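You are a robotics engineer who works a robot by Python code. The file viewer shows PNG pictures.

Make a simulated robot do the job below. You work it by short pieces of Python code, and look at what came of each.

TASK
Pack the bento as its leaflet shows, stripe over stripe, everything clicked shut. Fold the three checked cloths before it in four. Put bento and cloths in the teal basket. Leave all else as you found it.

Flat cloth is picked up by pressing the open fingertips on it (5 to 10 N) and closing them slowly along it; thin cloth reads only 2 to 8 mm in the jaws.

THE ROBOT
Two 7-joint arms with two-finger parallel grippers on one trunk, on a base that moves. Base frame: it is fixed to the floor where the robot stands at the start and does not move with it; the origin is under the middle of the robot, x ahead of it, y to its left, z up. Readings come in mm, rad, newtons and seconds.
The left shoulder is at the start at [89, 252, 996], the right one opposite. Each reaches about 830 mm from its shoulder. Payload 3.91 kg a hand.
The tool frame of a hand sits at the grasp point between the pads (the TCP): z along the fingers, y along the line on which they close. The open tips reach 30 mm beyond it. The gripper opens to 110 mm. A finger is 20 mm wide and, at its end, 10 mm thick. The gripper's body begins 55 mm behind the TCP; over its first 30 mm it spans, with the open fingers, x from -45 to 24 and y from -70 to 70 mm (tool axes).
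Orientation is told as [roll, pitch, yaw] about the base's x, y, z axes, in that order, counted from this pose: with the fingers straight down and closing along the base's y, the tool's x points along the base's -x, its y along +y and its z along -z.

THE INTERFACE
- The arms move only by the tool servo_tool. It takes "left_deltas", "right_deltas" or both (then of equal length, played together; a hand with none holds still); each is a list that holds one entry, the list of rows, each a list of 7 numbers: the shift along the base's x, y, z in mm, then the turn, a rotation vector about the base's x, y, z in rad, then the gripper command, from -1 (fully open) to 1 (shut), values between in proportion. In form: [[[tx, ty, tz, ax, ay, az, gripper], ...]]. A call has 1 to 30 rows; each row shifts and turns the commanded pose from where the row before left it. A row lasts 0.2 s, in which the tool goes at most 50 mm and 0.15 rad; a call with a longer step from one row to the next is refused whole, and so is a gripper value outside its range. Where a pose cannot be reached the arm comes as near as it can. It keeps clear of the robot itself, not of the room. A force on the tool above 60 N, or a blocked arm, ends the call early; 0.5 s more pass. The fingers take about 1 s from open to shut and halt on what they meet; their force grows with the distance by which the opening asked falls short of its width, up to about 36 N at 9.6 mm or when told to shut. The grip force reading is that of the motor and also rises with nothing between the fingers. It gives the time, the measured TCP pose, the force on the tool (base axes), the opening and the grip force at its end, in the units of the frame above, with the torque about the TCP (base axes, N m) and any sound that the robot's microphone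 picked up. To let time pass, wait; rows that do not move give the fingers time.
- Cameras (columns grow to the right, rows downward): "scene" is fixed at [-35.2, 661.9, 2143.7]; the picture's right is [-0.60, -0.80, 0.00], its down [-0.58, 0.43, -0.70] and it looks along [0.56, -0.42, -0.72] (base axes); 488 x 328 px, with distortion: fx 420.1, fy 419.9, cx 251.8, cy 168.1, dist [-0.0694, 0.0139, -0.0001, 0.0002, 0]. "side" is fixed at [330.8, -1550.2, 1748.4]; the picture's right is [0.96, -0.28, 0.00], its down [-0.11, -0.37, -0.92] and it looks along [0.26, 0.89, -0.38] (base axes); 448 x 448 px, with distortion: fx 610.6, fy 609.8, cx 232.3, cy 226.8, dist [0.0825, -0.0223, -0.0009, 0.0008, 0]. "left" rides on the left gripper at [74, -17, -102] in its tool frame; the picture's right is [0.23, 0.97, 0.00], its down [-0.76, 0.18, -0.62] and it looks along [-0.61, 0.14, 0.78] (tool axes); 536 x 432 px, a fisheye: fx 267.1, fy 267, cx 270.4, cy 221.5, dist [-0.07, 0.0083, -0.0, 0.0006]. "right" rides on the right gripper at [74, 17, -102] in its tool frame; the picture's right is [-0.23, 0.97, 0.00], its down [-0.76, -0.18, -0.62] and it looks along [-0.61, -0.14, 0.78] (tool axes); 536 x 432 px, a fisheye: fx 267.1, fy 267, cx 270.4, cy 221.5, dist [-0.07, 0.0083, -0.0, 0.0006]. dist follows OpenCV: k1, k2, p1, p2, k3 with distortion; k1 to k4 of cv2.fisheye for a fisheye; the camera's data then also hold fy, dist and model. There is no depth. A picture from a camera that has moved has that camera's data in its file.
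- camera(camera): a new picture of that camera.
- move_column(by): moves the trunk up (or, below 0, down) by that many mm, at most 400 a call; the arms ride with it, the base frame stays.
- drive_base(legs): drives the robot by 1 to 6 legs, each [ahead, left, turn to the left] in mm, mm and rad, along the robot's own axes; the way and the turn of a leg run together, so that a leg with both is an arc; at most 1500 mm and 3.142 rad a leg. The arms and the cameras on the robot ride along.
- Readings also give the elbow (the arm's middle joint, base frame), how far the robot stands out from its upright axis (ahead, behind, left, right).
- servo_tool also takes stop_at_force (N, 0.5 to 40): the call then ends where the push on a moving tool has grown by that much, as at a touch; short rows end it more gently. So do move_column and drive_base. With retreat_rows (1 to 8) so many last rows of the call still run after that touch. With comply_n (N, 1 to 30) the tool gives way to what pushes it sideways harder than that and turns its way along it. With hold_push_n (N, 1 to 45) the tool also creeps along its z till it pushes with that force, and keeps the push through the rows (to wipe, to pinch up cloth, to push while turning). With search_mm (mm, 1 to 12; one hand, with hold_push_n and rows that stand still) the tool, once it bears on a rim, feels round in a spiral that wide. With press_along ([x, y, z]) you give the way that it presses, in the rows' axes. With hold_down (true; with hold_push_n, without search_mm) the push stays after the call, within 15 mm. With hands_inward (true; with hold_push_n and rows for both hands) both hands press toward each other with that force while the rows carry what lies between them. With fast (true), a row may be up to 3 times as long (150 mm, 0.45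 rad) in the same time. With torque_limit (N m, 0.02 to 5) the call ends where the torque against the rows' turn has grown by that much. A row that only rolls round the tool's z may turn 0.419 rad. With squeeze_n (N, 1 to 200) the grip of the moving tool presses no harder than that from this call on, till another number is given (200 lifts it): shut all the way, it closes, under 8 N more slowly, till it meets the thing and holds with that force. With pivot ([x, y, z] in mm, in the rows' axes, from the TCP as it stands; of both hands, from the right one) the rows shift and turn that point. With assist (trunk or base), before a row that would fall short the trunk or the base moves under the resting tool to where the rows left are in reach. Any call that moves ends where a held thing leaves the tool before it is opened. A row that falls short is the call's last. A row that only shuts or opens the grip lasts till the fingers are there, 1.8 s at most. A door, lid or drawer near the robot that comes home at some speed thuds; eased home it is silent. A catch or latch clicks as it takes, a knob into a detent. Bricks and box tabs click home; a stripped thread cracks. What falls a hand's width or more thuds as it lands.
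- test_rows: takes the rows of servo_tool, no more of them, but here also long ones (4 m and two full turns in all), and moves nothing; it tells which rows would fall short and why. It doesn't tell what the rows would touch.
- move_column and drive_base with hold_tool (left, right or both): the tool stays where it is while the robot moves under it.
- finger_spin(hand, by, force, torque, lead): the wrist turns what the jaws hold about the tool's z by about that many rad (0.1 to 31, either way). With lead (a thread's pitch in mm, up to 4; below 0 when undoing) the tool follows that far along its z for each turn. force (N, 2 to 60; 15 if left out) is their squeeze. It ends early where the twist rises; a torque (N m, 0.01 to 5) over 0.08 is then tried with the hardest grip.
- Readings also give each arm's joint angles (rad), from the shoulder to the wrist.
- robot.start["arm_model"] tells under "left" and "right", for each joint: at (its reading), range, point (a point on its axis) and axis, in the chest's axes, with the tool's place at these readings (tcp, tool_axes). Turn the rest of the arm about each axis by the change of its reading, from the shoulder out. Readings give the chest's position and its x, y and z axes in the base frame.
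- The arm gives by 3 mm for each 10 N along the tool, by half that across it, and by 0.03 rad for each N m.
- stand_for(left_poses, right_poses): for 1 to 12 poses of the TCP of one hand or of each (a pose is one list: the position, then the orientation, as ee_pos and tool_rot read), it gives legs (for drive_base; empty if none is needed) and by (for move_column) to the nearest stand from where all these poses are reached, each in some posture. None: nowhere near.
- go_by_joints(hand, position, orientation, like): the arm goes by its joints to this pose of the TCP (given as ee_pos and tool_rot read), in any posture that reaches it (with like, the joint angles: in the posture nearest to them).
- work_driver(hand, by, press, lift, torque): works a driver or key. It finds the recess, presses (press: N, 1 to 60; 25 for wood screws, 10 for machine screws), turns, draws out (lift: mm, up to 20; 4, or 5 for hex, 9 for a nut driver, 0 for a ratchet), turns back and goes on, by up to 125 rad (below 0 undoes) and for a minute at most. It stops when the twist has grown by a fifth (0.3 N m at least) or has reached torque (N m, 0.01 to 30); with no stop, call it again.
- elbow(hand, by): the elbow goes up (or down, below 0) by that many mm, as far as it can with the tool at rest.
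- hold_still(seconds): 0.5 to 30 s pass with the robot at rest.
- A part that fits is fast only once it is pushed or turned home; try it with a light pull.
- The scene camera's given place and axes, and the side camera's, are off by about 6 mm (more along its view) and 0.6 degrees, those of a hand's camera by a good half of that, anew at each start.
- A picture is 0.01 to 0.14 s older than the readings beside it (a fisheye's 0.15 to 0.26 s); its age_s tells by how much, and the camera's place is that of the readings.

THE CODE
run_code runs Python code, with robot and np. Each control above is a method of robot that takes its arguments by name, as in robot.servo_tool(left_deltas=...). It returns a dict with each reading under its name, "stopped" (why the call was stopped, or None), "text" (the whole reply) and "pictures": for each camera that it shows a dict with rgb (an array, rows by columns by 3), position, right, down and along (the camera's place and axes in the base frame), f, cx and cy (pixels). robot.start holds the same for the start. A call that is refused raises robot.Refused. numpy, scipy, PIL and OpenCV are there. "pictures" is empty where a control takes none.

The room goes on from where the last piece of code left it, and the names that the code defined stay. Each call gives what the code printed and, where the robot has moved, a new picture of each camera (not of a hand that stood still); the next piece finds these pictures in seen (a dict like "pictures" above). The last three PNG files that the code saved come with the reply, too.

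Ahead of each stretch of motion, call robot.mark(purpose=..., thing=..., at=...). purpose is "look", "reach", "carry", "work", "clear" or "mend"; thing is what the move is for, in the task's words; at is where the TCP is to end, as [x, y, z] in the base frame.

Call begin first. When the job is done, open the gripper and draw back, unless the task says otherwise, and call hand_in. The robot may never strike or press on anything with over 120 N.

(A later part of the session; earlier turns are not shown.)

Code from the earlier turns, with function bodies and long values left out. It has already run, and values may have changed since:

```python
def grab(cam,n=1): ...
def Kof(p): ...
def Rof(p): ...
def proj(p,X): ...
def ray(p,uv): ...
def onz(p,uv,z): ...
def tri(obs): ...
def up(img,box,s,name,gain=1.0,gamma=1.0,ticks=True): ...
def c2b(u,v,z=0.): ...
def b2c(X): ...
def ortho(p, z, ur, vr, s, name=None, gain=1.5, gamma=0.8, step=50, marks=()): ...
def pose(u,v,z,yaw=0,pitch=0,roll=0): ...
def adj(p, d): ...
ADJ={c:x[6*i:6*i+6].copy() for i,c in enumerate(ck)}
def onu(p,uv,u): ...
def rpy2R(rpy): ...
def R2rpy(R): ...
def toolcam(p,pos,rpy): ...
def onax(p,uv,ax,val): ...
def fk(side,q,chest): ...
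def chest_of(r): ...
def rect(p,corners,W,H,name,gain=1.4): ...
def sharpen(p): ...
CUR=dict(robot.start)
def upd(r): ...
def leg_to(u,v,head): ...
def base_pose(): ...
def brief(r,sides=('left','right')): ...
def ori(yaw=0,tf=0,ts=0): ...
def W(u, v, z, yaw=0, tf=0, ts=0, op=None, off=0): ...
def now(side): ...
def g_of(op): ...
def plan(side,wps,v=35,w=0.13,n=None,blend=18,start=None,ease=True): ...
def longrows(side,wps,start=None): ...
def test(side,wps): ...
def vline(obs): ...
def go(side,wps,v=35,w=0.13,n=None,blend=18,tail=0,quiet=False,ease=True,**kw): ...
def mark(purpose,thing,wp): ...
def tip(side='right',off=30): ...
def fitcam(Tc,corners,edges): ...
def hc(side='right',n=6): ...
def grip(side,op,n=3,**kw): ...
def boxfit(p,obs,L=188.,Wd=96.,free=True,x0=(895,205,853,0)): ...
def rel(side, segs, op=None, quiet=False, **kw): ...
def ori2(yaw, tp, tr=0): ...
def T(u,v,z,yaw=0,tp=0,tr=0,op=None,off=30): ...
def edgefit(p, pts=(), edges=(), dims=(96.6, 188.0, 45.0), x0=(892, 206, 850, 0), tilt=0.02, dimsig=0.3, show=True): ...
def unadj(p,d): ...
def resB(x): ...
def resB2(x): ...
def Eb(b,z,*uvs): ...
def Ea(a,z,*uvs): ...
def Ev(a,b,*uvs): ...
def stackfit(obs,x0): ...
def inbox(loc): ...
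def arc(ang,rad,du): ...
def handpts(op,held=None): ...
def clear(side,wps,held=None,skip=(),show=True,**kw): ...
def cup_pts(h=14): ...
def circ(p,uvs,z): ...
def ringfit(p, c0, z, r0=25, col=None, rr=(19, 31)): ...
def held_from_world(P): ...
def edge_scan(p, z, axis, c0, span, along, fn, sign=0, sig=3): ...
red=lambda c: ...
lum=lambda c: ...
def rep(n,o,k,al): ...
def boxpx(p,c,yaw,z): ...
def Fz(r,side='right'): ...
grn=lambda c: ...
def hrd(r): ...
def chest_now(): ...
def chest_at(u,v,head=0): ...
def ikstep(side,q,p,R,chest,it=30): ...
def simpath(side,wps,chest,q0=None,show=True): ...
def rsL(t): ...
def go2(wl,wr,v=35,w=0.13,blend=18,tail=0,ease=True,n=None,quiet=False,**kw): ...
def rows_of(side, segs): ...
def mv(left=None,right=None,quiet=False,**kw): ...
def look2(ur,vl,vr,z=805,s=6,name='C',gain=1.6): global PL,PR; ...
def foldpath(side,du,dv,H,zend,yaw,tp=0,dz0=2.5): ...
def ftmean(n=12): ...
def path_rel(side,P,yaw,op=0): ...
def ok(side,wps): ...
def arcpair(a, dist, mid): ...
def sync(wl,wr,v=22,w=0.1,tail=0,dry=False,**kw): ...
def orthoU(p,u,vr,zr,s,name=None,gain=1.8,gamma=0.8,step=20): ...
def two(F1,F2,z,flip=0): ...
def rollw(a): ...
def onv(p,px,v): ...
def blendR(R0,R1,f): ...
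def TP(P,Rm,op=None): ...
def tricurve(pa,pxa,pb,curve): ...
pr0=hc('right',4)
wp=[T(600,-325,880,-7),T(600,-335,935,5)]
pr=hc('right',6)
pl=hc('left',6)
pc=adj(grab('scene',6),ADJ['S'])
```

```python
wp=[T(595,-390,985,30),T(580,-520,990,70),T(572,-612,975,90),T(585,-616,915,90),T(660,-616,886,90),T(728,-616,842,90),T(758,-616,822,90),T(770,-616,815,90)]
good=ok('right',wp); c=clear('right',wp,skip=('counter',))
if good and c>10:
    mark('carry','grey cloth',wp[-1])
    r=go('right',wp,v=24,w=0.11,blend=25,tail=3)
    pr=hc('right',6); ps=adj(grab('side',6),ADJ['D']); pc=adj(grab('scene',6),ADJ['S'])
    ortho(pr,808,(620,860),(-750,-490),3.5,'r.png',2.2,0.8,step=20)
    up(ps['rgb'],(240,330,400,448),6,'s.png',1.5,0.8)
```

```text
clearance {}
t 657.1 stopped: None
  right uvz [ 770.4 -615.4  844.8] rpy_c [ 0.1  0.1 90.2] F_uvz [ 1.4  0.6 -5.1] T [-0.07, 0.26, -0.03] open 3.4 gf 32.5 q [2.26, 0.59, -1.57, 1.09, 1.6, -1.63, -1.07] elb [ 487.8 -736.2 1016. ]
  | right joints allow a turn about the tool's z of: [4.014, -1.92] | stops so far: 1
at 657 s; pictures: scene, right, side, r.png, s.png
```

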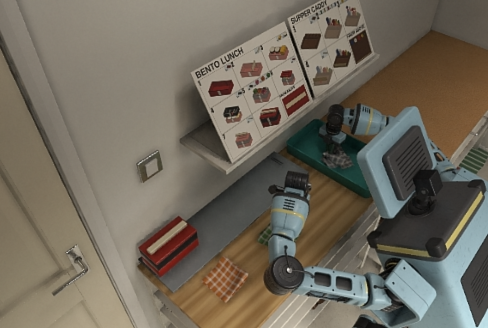

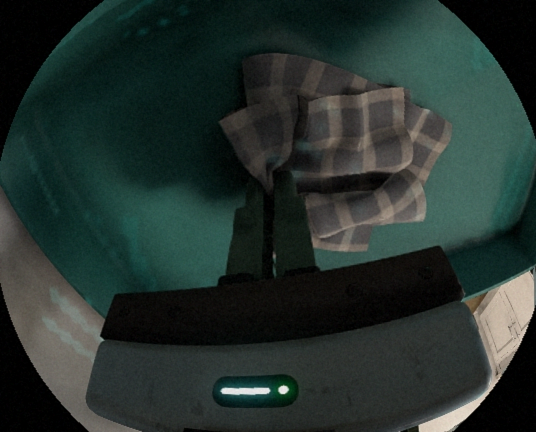

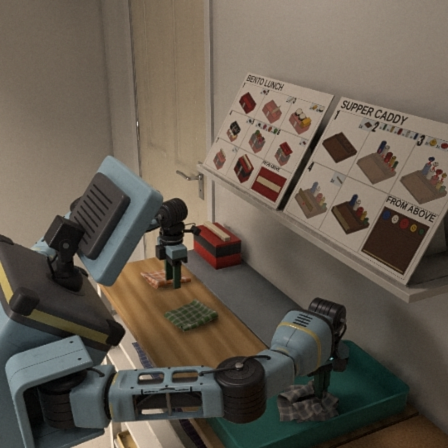

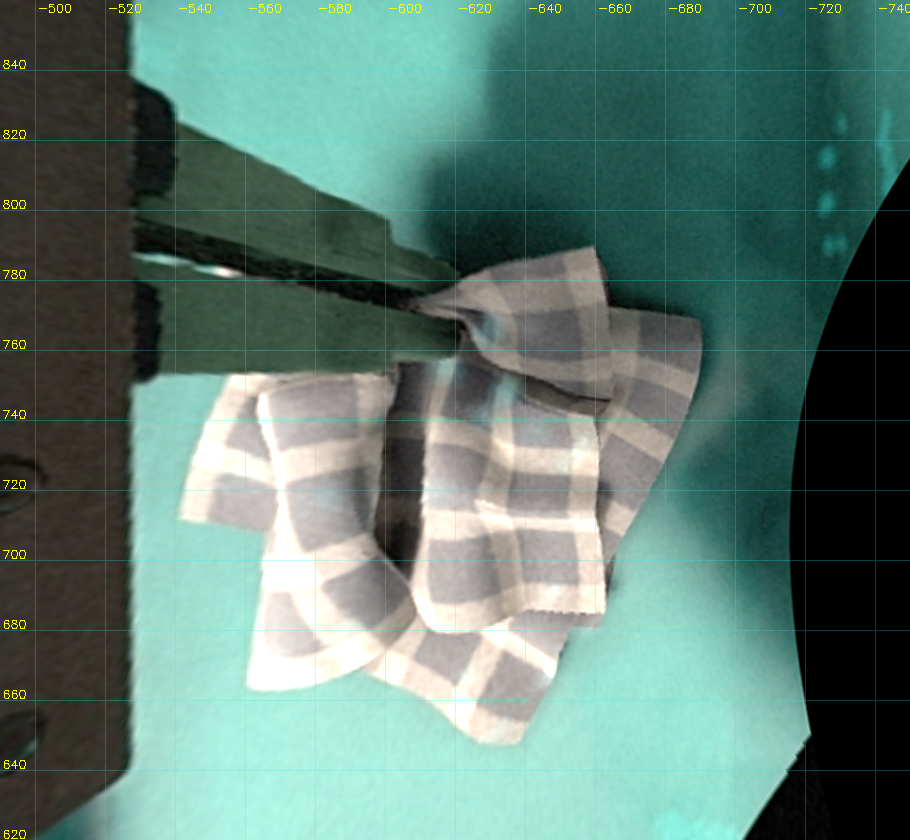

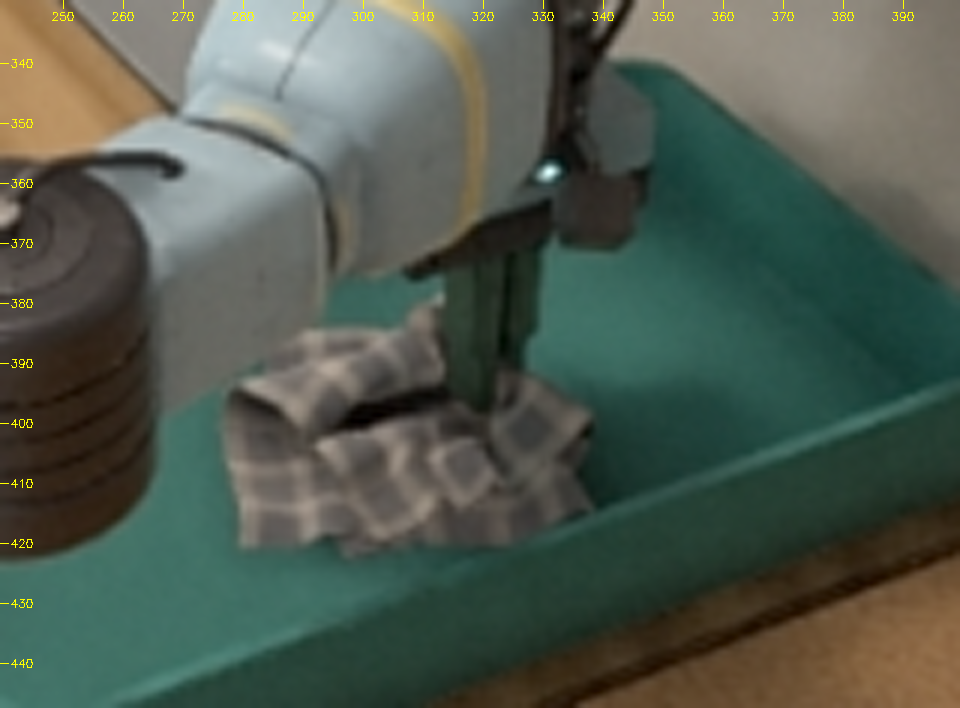

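```python
mark('clear','grey cloth',T(770,-570,900,90))
wp=[T(780,-616,817,90,op=26),T(796,-616,830,90,op=34),T(800,-605,865,90,op=34),T(775,-570,900,90,op=20)]
good=ok('right',wp); c=clear('right',wp,skip=('counter',))
if good and c>10:
    r=go('right',wp,v=9,blend=8,tail=4)
    pr=hc('right',8); ps=adj(grab('side',6),ADJ['D']); pc=adj(grab('scene',6),ADJ['S'])
    ortho(pr,808,(620,860),(-750,-490),3.5,'r.png',2.0,0.8,step=20)
    up(ps['rgb'],(260,350,380,448),8,'s.png',1.5,0.8)
    up(pc['rgb'],(305,130,375,190),12,'l.png',1.6,0.8)
```

```text
clearance {}
t 661.4 stopped: None
  right uvz [ 774.5 -569.4  929.6] rpy_c [-0.1  0.3 89.4] F_uvz [ 1.6  0.8 -5.2] T [-0.08, 0.27, 0.0] open 20.8 gf 0.0 q [2.4, 0.46, -1.54, 0.99, 1.65, -1.77, -1.02] elb [ 500.6 -697.  1058. ]
  | right joints allow a turn about the tool's z of: [4.014, -1.92] | stops so far: 1
at 661 s; pictures: scene, right, side, r.png, s.png, l.png
```

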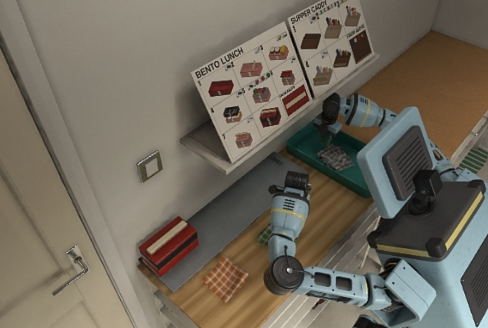

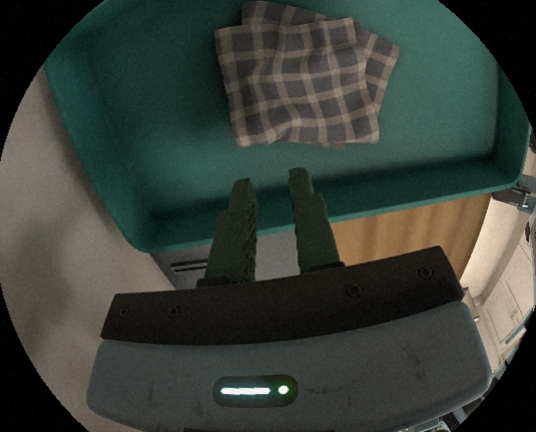

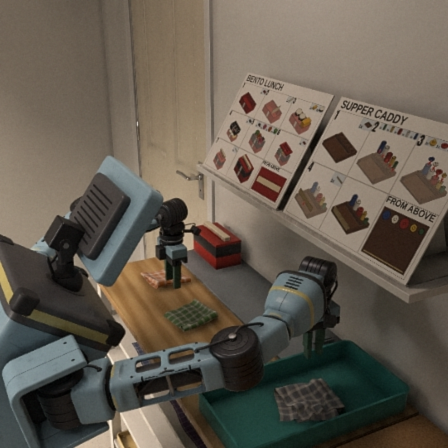

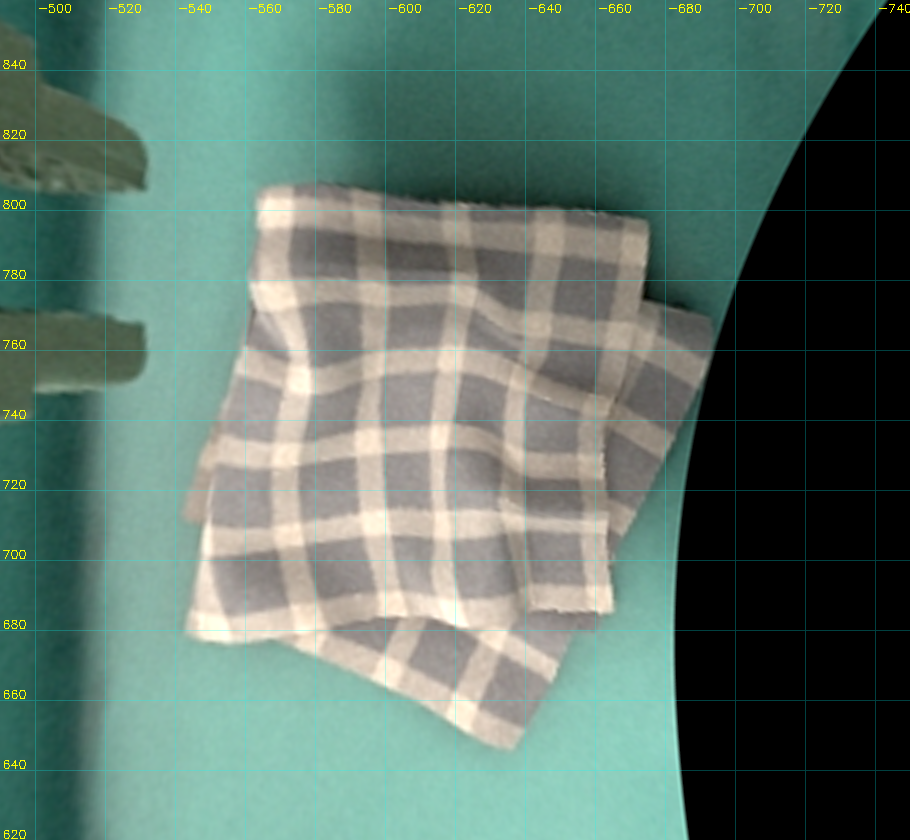

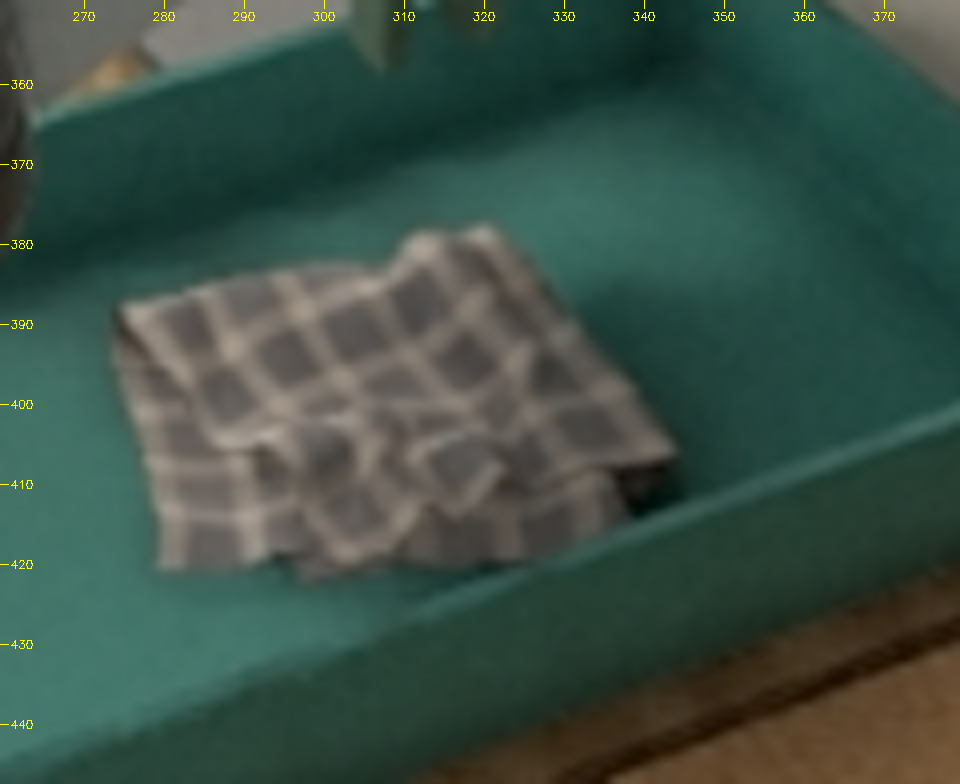

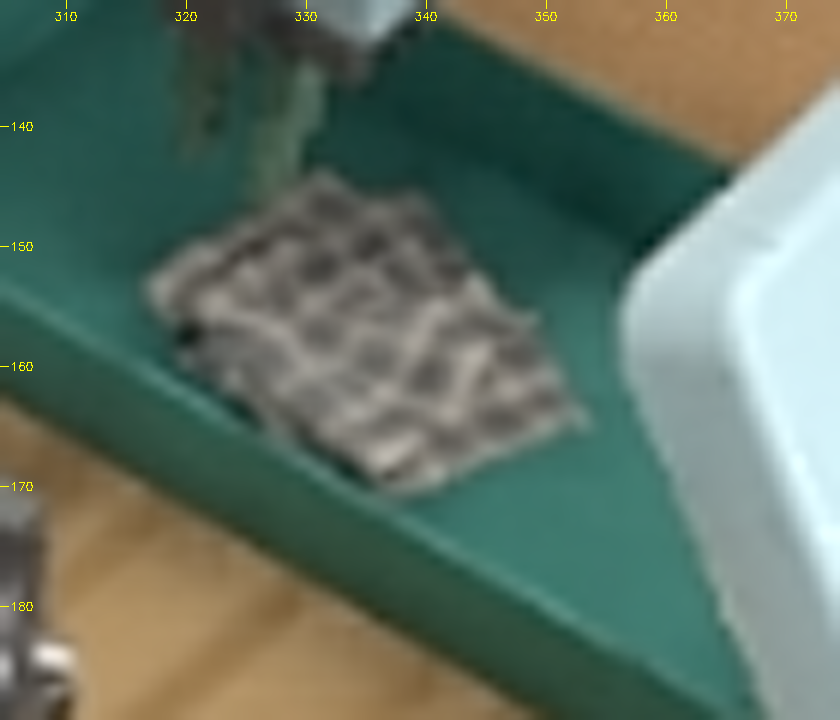

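```python
wp=[T(762,-650,875,90,op=0),T(750,-681,835,90,op=0),T(750,-681,814,90,op=0)]
good=ok('right',wp); c=clear('right',wp,skip=('counter',))
if good and c>10:
    mark('work','grey cloth',T(783,-686,805,90))
    r=go('right',wp,v=20,blend=12)
    r=mv(right=[(0,0,-13,4,None)],stop_at_force=2.5)
    pr=hc('right',4); ortho(pr,808,(620,860),(-750,-490),3.5,'s.png',2.0,0.8,step=20)
```

```text
clearance {}
t 663.8 stopped: None
  right uvz [ 750.3 -681.5  843.9] rpy_c [-0.2 -0.2 90. ] F_uvz [ 1.5  0.7 -5.2] T [-0.08, 0.25, 0.01] open 0.0 gf 25.2 q [2.26, 0.75, -1.56, 1.18, 1.6, -1.63, -1.15] elb [ 458.1 -781.4 1014.2]
  | right joints allow a turn about the tool's z of: [4.189, -1.745] | stops so far: 1
t 665.3 stopped in row 4 (right hand): the force on the tool changed by as much as was asked; the commanded pose now lies on the row's line, as far along as the tool got []
   right tip [ 750.4 -680.9  805.1] F [ 0.4 -0.3  1. ] T [0.04, 0.02, 0.0] open 0.0 gf 24.8
at 665 s; pictures: scene, right, side, s.png
```

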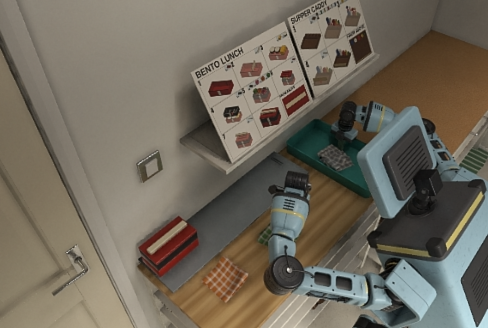

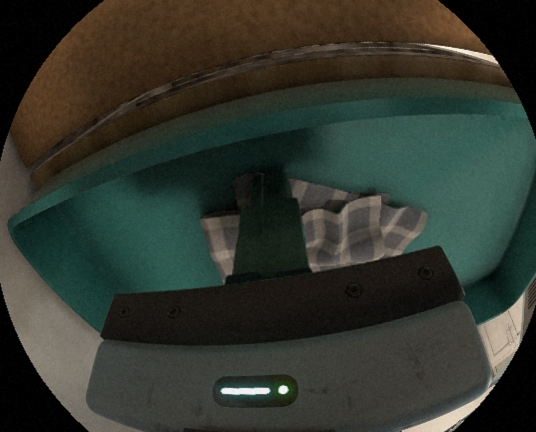

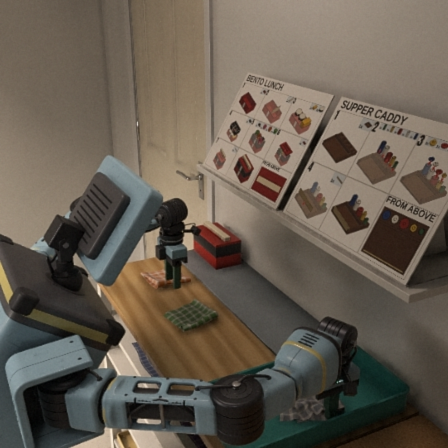

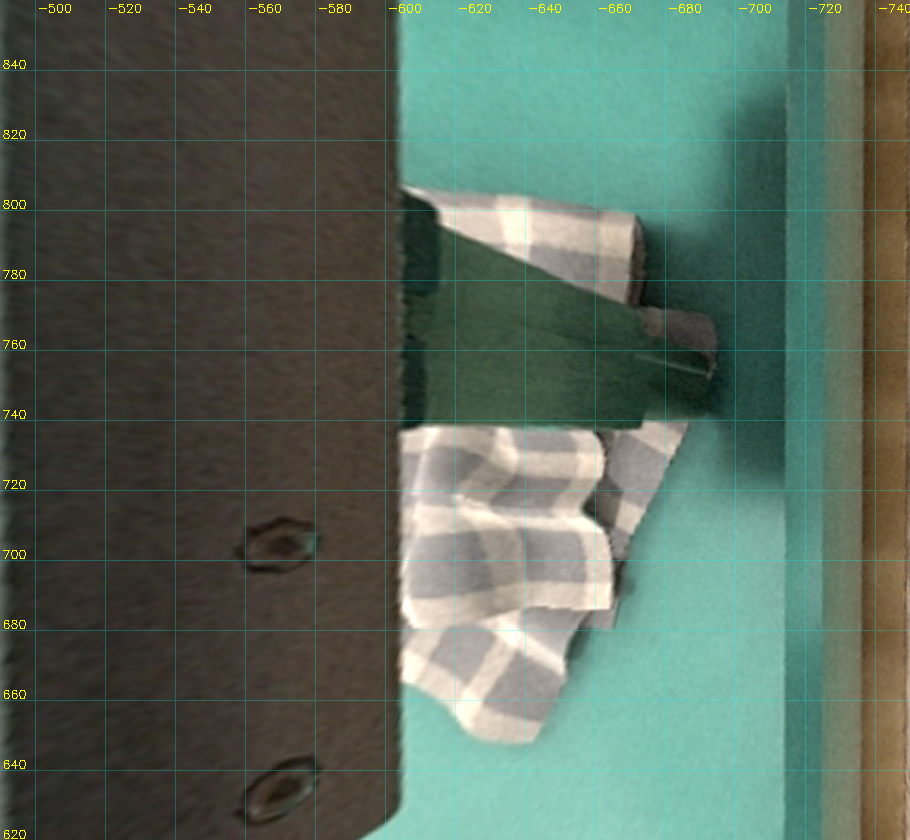

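```python
r=mv(right=[(4,0,0.7,1,None),(28,-3,0,5,None),(0,0,0,1,None)])
wp=[T(783,-684,822,90,op=0),T(775,-650,870,90,op=10),T(755,-575,905,90,op=30)]
mark('clear','grey cloth',wp[-1])
r=go('right',wp,v=18,blend=10,tail=3)
pr=hc('right',8); ps=adj(grab('side',6),ADJ['D'])
ortho(pr,808,(620,860),(-750,-490),3.5,'r.png',2.0,0.8,step=20)
up(ps['rgb'],(260,350,380,448),8,'s.png',1.5,0.8)
```

```text
t 667.2 None []
   right tip [ 781.5 -683.8  805.5] F [-0.2 -0.1  0.6] T [0.02, -0.02, 0.01] open 0.0 gf 25.2
t 670.0 stopped: None
  right uvz [ 755.8 -575.9  934.9] rpy_c [ 0.1 -0.2 90.1] F_uvz [0.  0.  0.1] T [0.01, -0.0, 0.0] open 29.1 gf 0.1 q [2.4, 0.53, -1.52, 1.11, 1.66, -1.78, -0.98] elb [ 491.  -718.6 1057.8]
  | right joints allow a turn about the tool's z of: [4.014, -1.92] | stops so far: 1
at 670 s; pictures: scene, right, side, r.png, s.png
```

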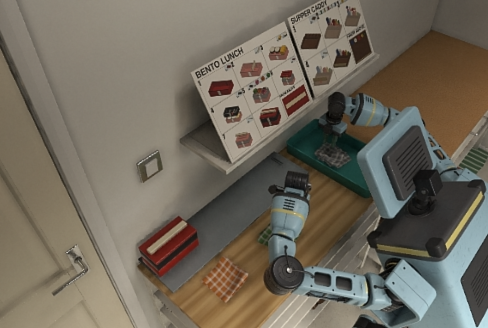

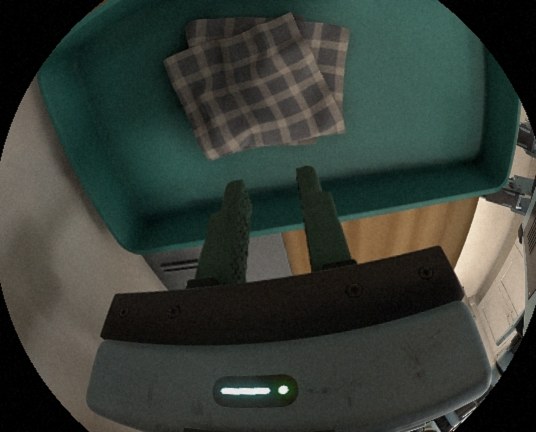

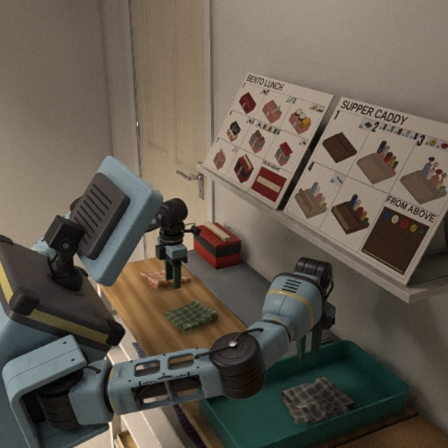

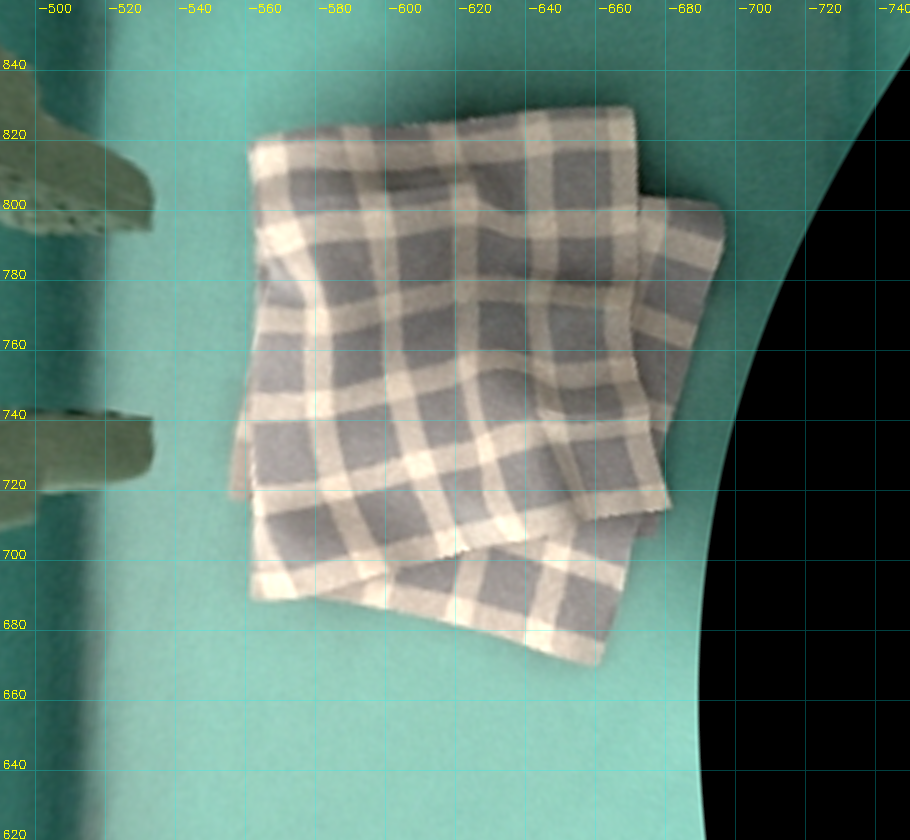

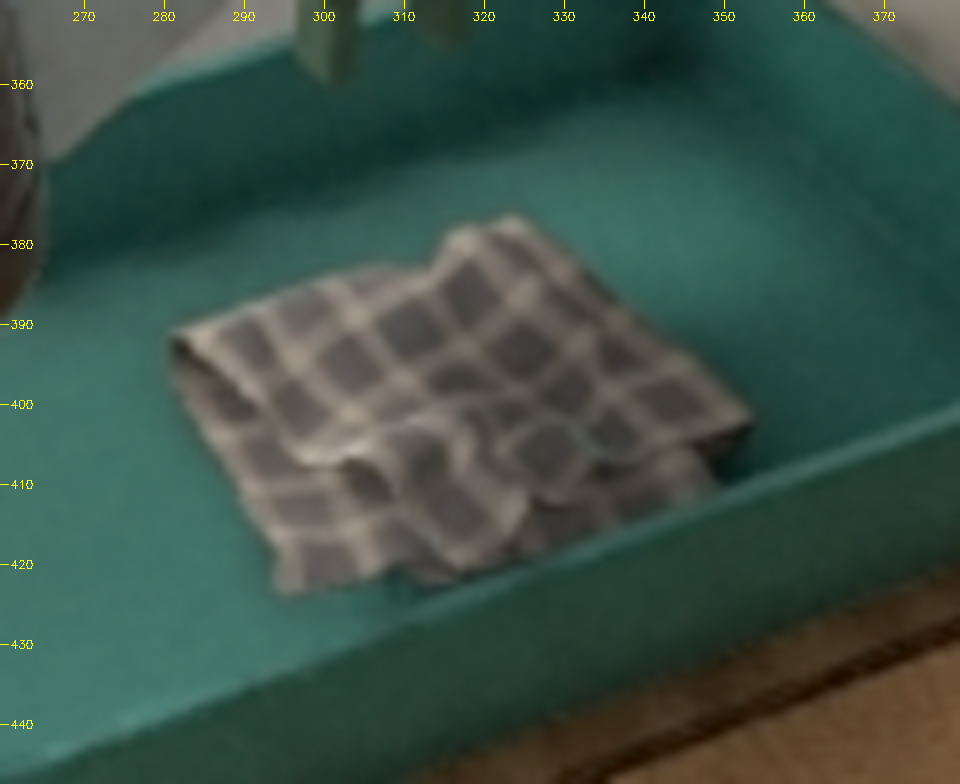

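```python
A=np.array([821,-664.]); B=np.array([775,-690.]); c_=(A+B)/2; d_=A-B; yw=90+np.degrees(np.arctan2(d_[1],d_[0])); op=np.linalg.norm(d_)-10; print(c_,yw,op)
wp=[T(790,-650,875,yw-6,op=op),T(*c_,842,yw,op=op),T(*c_,813,yw,op=op)]
good=ok('right',wp); c=clear('right',wp,skip=('counter',))
if good and c>10:
    mark('work','grey cloth',T(*c_,805,yw))
    r=go('right',wp,v=18,blend=12)
    r=mv(right=[(0,0,-12,4,None)],stop_at_force=3)
    pr=hc('right',4); ortho(pr,808,(620,860),(-750,-490),3.5,'s.png',2.0,0.8,step=20)
```

```text
[ 798. -677.] 119.47588900324575 42.839379254491625
clearance {}
t 672.5 stopped: None
  right uvz [ 797.8 -677.3  842.5] rpy_c [  0.1  -0.1 119.7] F_uvz [ 0.3  0.  -1. ] T [0.01, 0.05, 0.03] open 42.9 gf 0.1 q [2.24, 0.55, -1.54, 0.8, 1.56, -1.64, -1.84] elb [ 494.1 -724.2 1013. ]
  | right joints allow a turn about the tool's z of: [4.712, -1.047] | stops so far: 1
t 674.0 stopped in row 4 (right hand): the force on the tool changed by as much as was asked; the commanded pose now lies on the row's line, as far along as the tool got []
   right tip [ 797.8 -676.5  805.1] F [ 0.4 -0.4  1. ] T [0.03, 0.04, -0.01] open 42.9 gf 0.1
at 674 s; pictures: scene, right, side, s.png
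```

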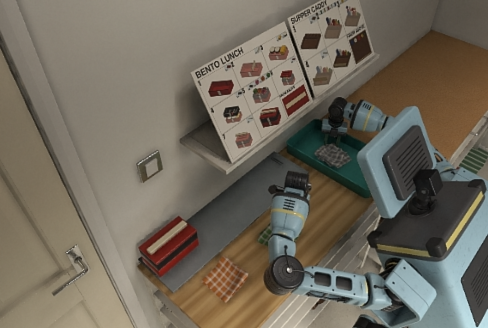

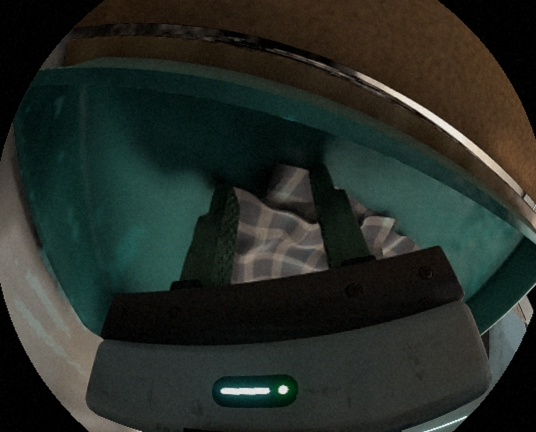

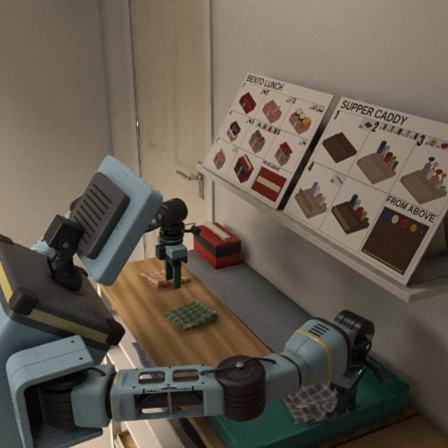

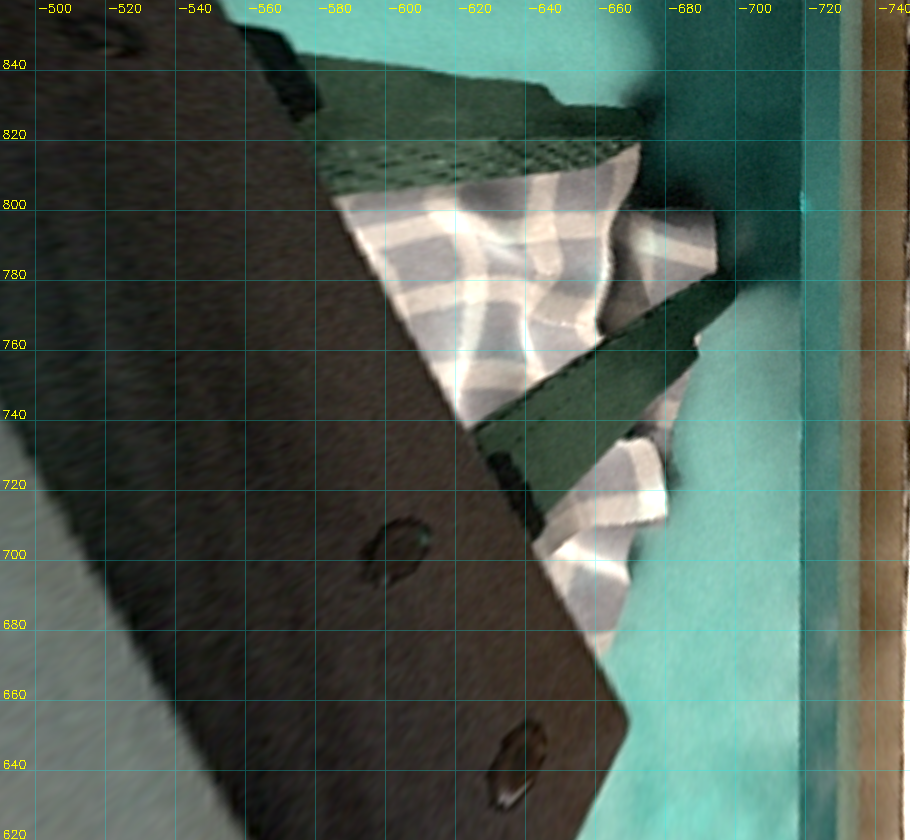

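```python
r=mv(right=[(0,0,0,2,None),(10,5.7,0,6,20),(0,0,0,1,None)],hold_push_n=5)
t_=tip('right')
wp=[T(t_[0],t_[1]-2,822,yw,op=22),T(t_[0]-10,t_[1]+10,865,110,op=15),T(750,-578,900,90,op=0)]
mark('clear','grey cloth',wp[-1])
r=go('right',wp,v=18,blend=10,tail=3)
pr=hc('right',8); ps=adj(grab('side',6),ADJ['D'])
ortho(pr,808,(620,860),(-750,-490),3.5,'r.png',2.0,0.8,step=20)
up(ps['rgb'],(260,350,380,448),8,'s.png',1.5,0.8)
```

```text
t 676.0 None []
   right tip [ 807.  -670.8  804.5] F [-1.2 -0.4  4.5] T [0.05, 0.06, -0.01] open 17.7 gf 0.2
t 678.9 stopped: None
  right uvz [ 750.4 -578.1  928.3] rpy_c [-0.4  0.  89.8] F_uvz [-0.2 -0.2  0.9] T [0.01, -0.03, -0.02] open 0.0 gf 25.0 q [2.34, 0.56, -1.46, 1.17, 1.61, -1.79, -0.95] elb [ 488.5 -727.1 1049. ]
  | right joints allow a turn about the tool's z of: [3.84, -1.92] | stops so far: 1
at 679 s; pictures: scene, right, side, r.png, s.png
```

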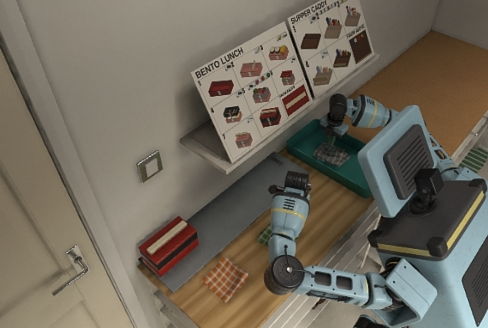

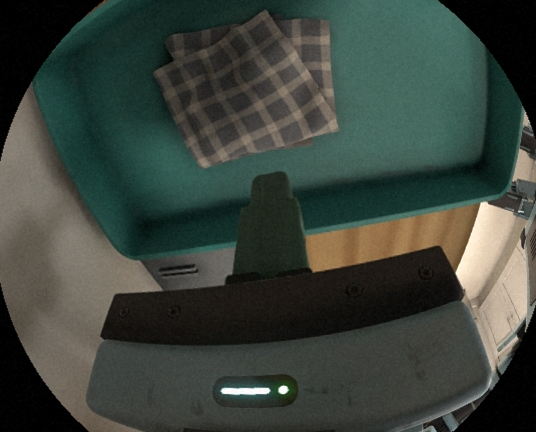

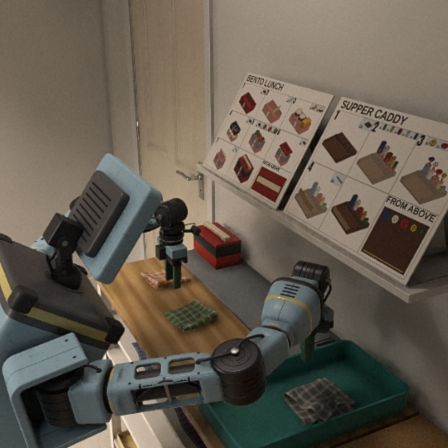

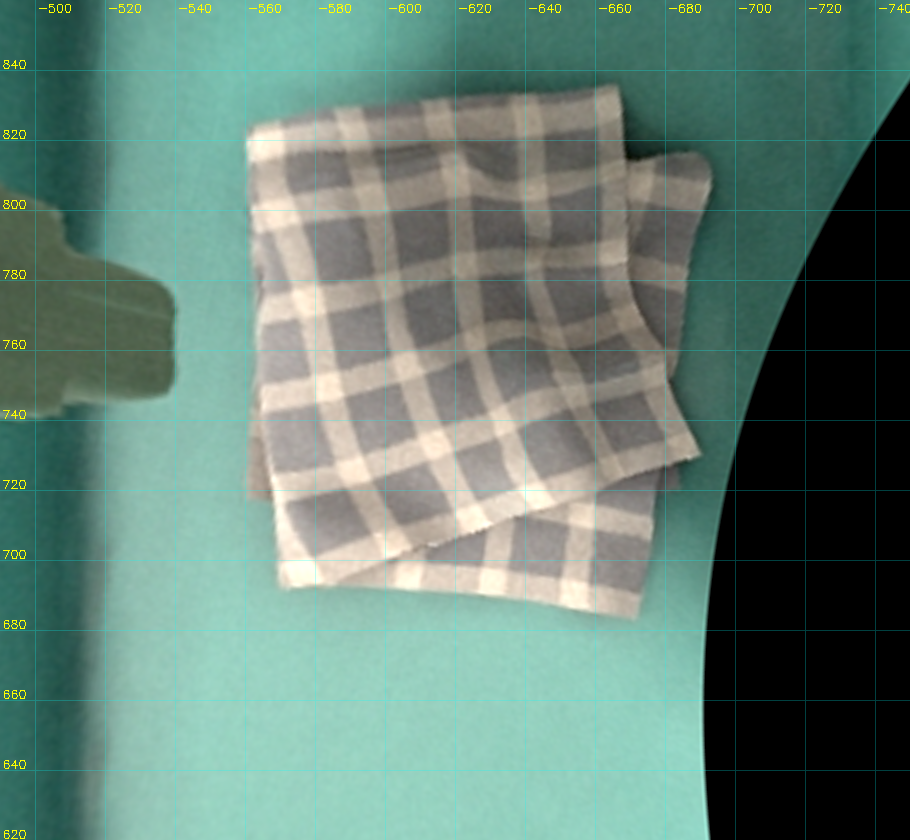

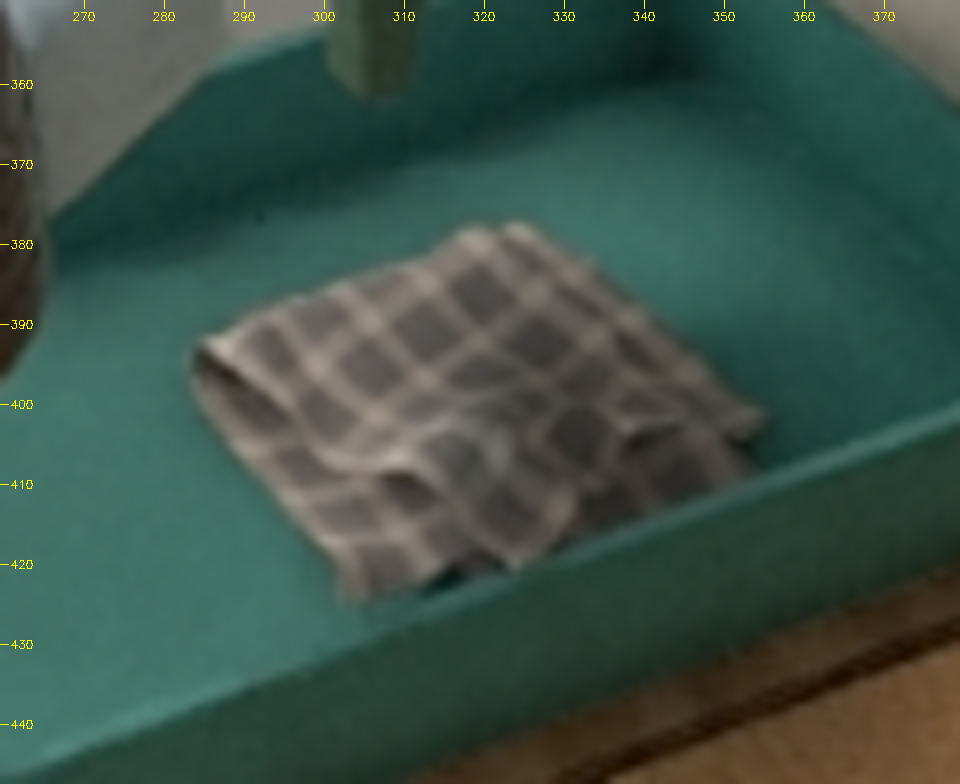

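```python
ps=adj(grab('side',16),ADJ['D'])
up(ps['rgb'],(278,372,362,430),12,'s.png',1.7,0.8)
up(pr['rgb'],(140,0,360,180),4.5,'r.png',2.0,0.8)
side_edge=[(338,130),(325,103),(309,78),(295,53),(281,30),(266,11)]
for px in [(284.5,393),(292,400),(299,407),(305,407.5),(310,407),(315,411),(319,416),(324,420)]:
    e,X,c=tricurve(ps,px,pr,side_edge); print(px,round(e,1),X,c.round())
```

```text
(284.5, 393) 0.1 [ 695.5 -576.7  822.4] [338. 129.]
(292, 400) 0.0 [ 701.9 -600.2  816.1] [325. 102.]
(299, 407) 0.1 [ 709.  -619.9  807.4] [310.  80.]
(305, 407.5) 0.1 [ 714.3 -636.4  815.7] [301.  63.]
(310, 407) 0.1 [ 718.6 -649.7  825.1] [293.  49.]
(315, 411) 0.0 [ 722.5 -664.   822.7] [283.  34.]
(319, 416) 0.1 [ 726.  -675.2  815.7] [275.  22.]
(324, 420) 0.8 [ 730.5 -687.7  812.1] [266.  11.]
at 679 s; pictures: s.png, r.png
```

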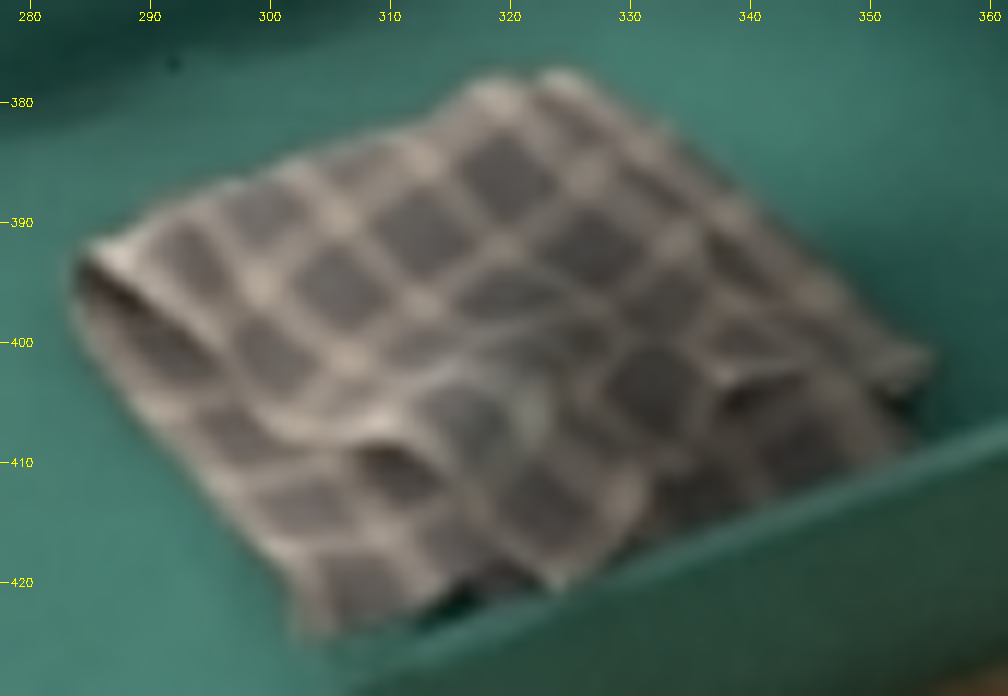

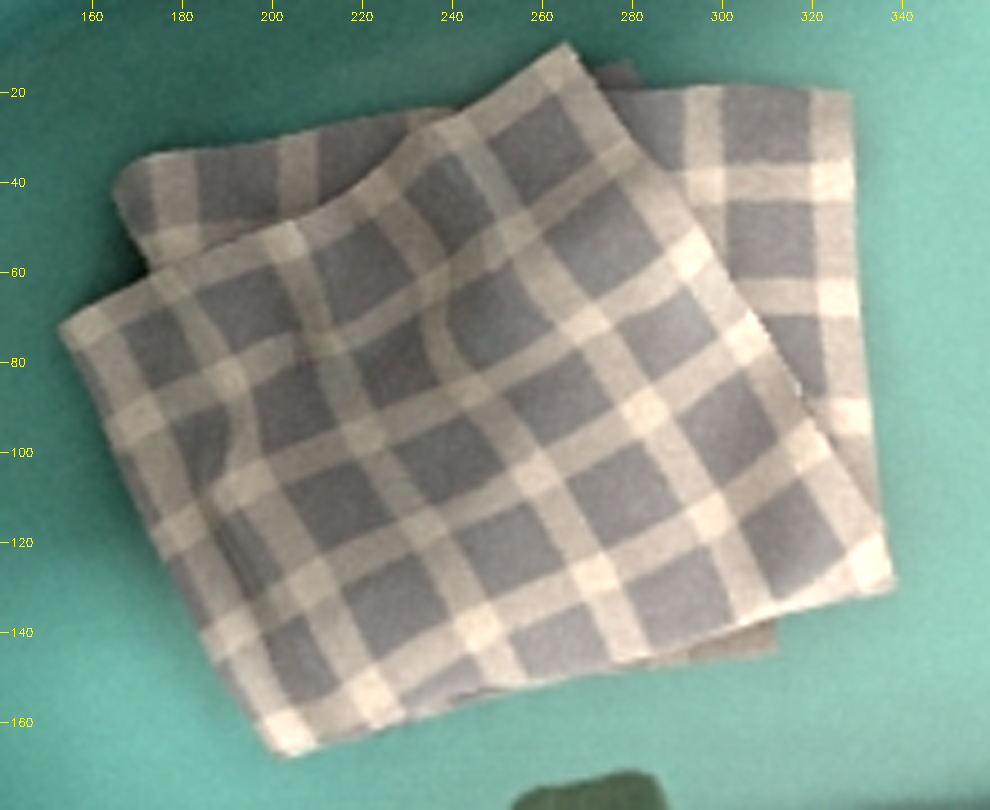

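```python
wp=[T(735,-630,875,45,op=30),T(729,-652,842,18,op=46),T(729,-652,809,18,op=46)]
good=ok('right',wp); c=clear('right',wp,skip=('counter',))
if good and c>10:
    mark('reach','grey cloth corner',wp[-1])
    r=go('right',wp,v=16,w=0.14,blend=12,tail=1)
    r=mv(right=[(-4,12,0,5,0),(0,0,0,1,None)])
    pr=hc('right',4); up(pr['rgb'],(120,30,420,280),3.5,'s.png',2.0,0.8)
    if CUR['right_opening']>1:
        mark('work','grey cloth',T(703,-636,811,3))
        r=go('right',[T(715,-638,817,10),T(701,-636,811,2)],v=7,blend=5,tail=2)
    pr=hc('right',6); ortho(pr,808,(620,860),(-750,-490),3.5,'r.png',2.0,0.8,step=20)
    ps=adj(grab('side',6),ADJ['D']); up(ps['rgb'],(260,350,380,448),8,'l.png',1.5,0.8)
```

```text
clearance {}
t 682.0 stopped: None
  right uvz [ 728.8 -651.9  838.4] rpy_c [ 0.1  0.  18. ] F_uvz [-1.5 -0.6  5.3] T [0.05, -0.25, -0.02] open 46.0 gf 0.2 q [2.21, 0.77, -1.51, 1.33, 1.57, -1.64, 0.24] elb [ 452.9 -787.5 1005.9]
  | right joints allow a turn about the tool's z of: [2.793, -3.142] | stops so far: 1
t 683.5 None []
   right tip [ 724.8 -639.2  809.6] F [-1.2 -1.5  7. ] T [0.08, -0.27, -0.01] open 6.0 gf 24.8
t 685.2 stopped: None
  right uvz [ 700.9 -636.3  840.1] rpy_c [-0.1  0.   2.1] F_uvz [-1.3 -1.   7.1] T [0.09, -0.29, -0.01] open 2.6 gf 13.0 q [2.2, 0.82, -1.48, 1.49, 1.57, -1.66, 0.63] elb [ 441.  -800.7 1002.8]
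  | right joints allow a turn about the tool's z of: [2.269, -3.491] | stops so far: 1
at 685 s; pictures: scene, right, side, s.png, r.png, l.png
```

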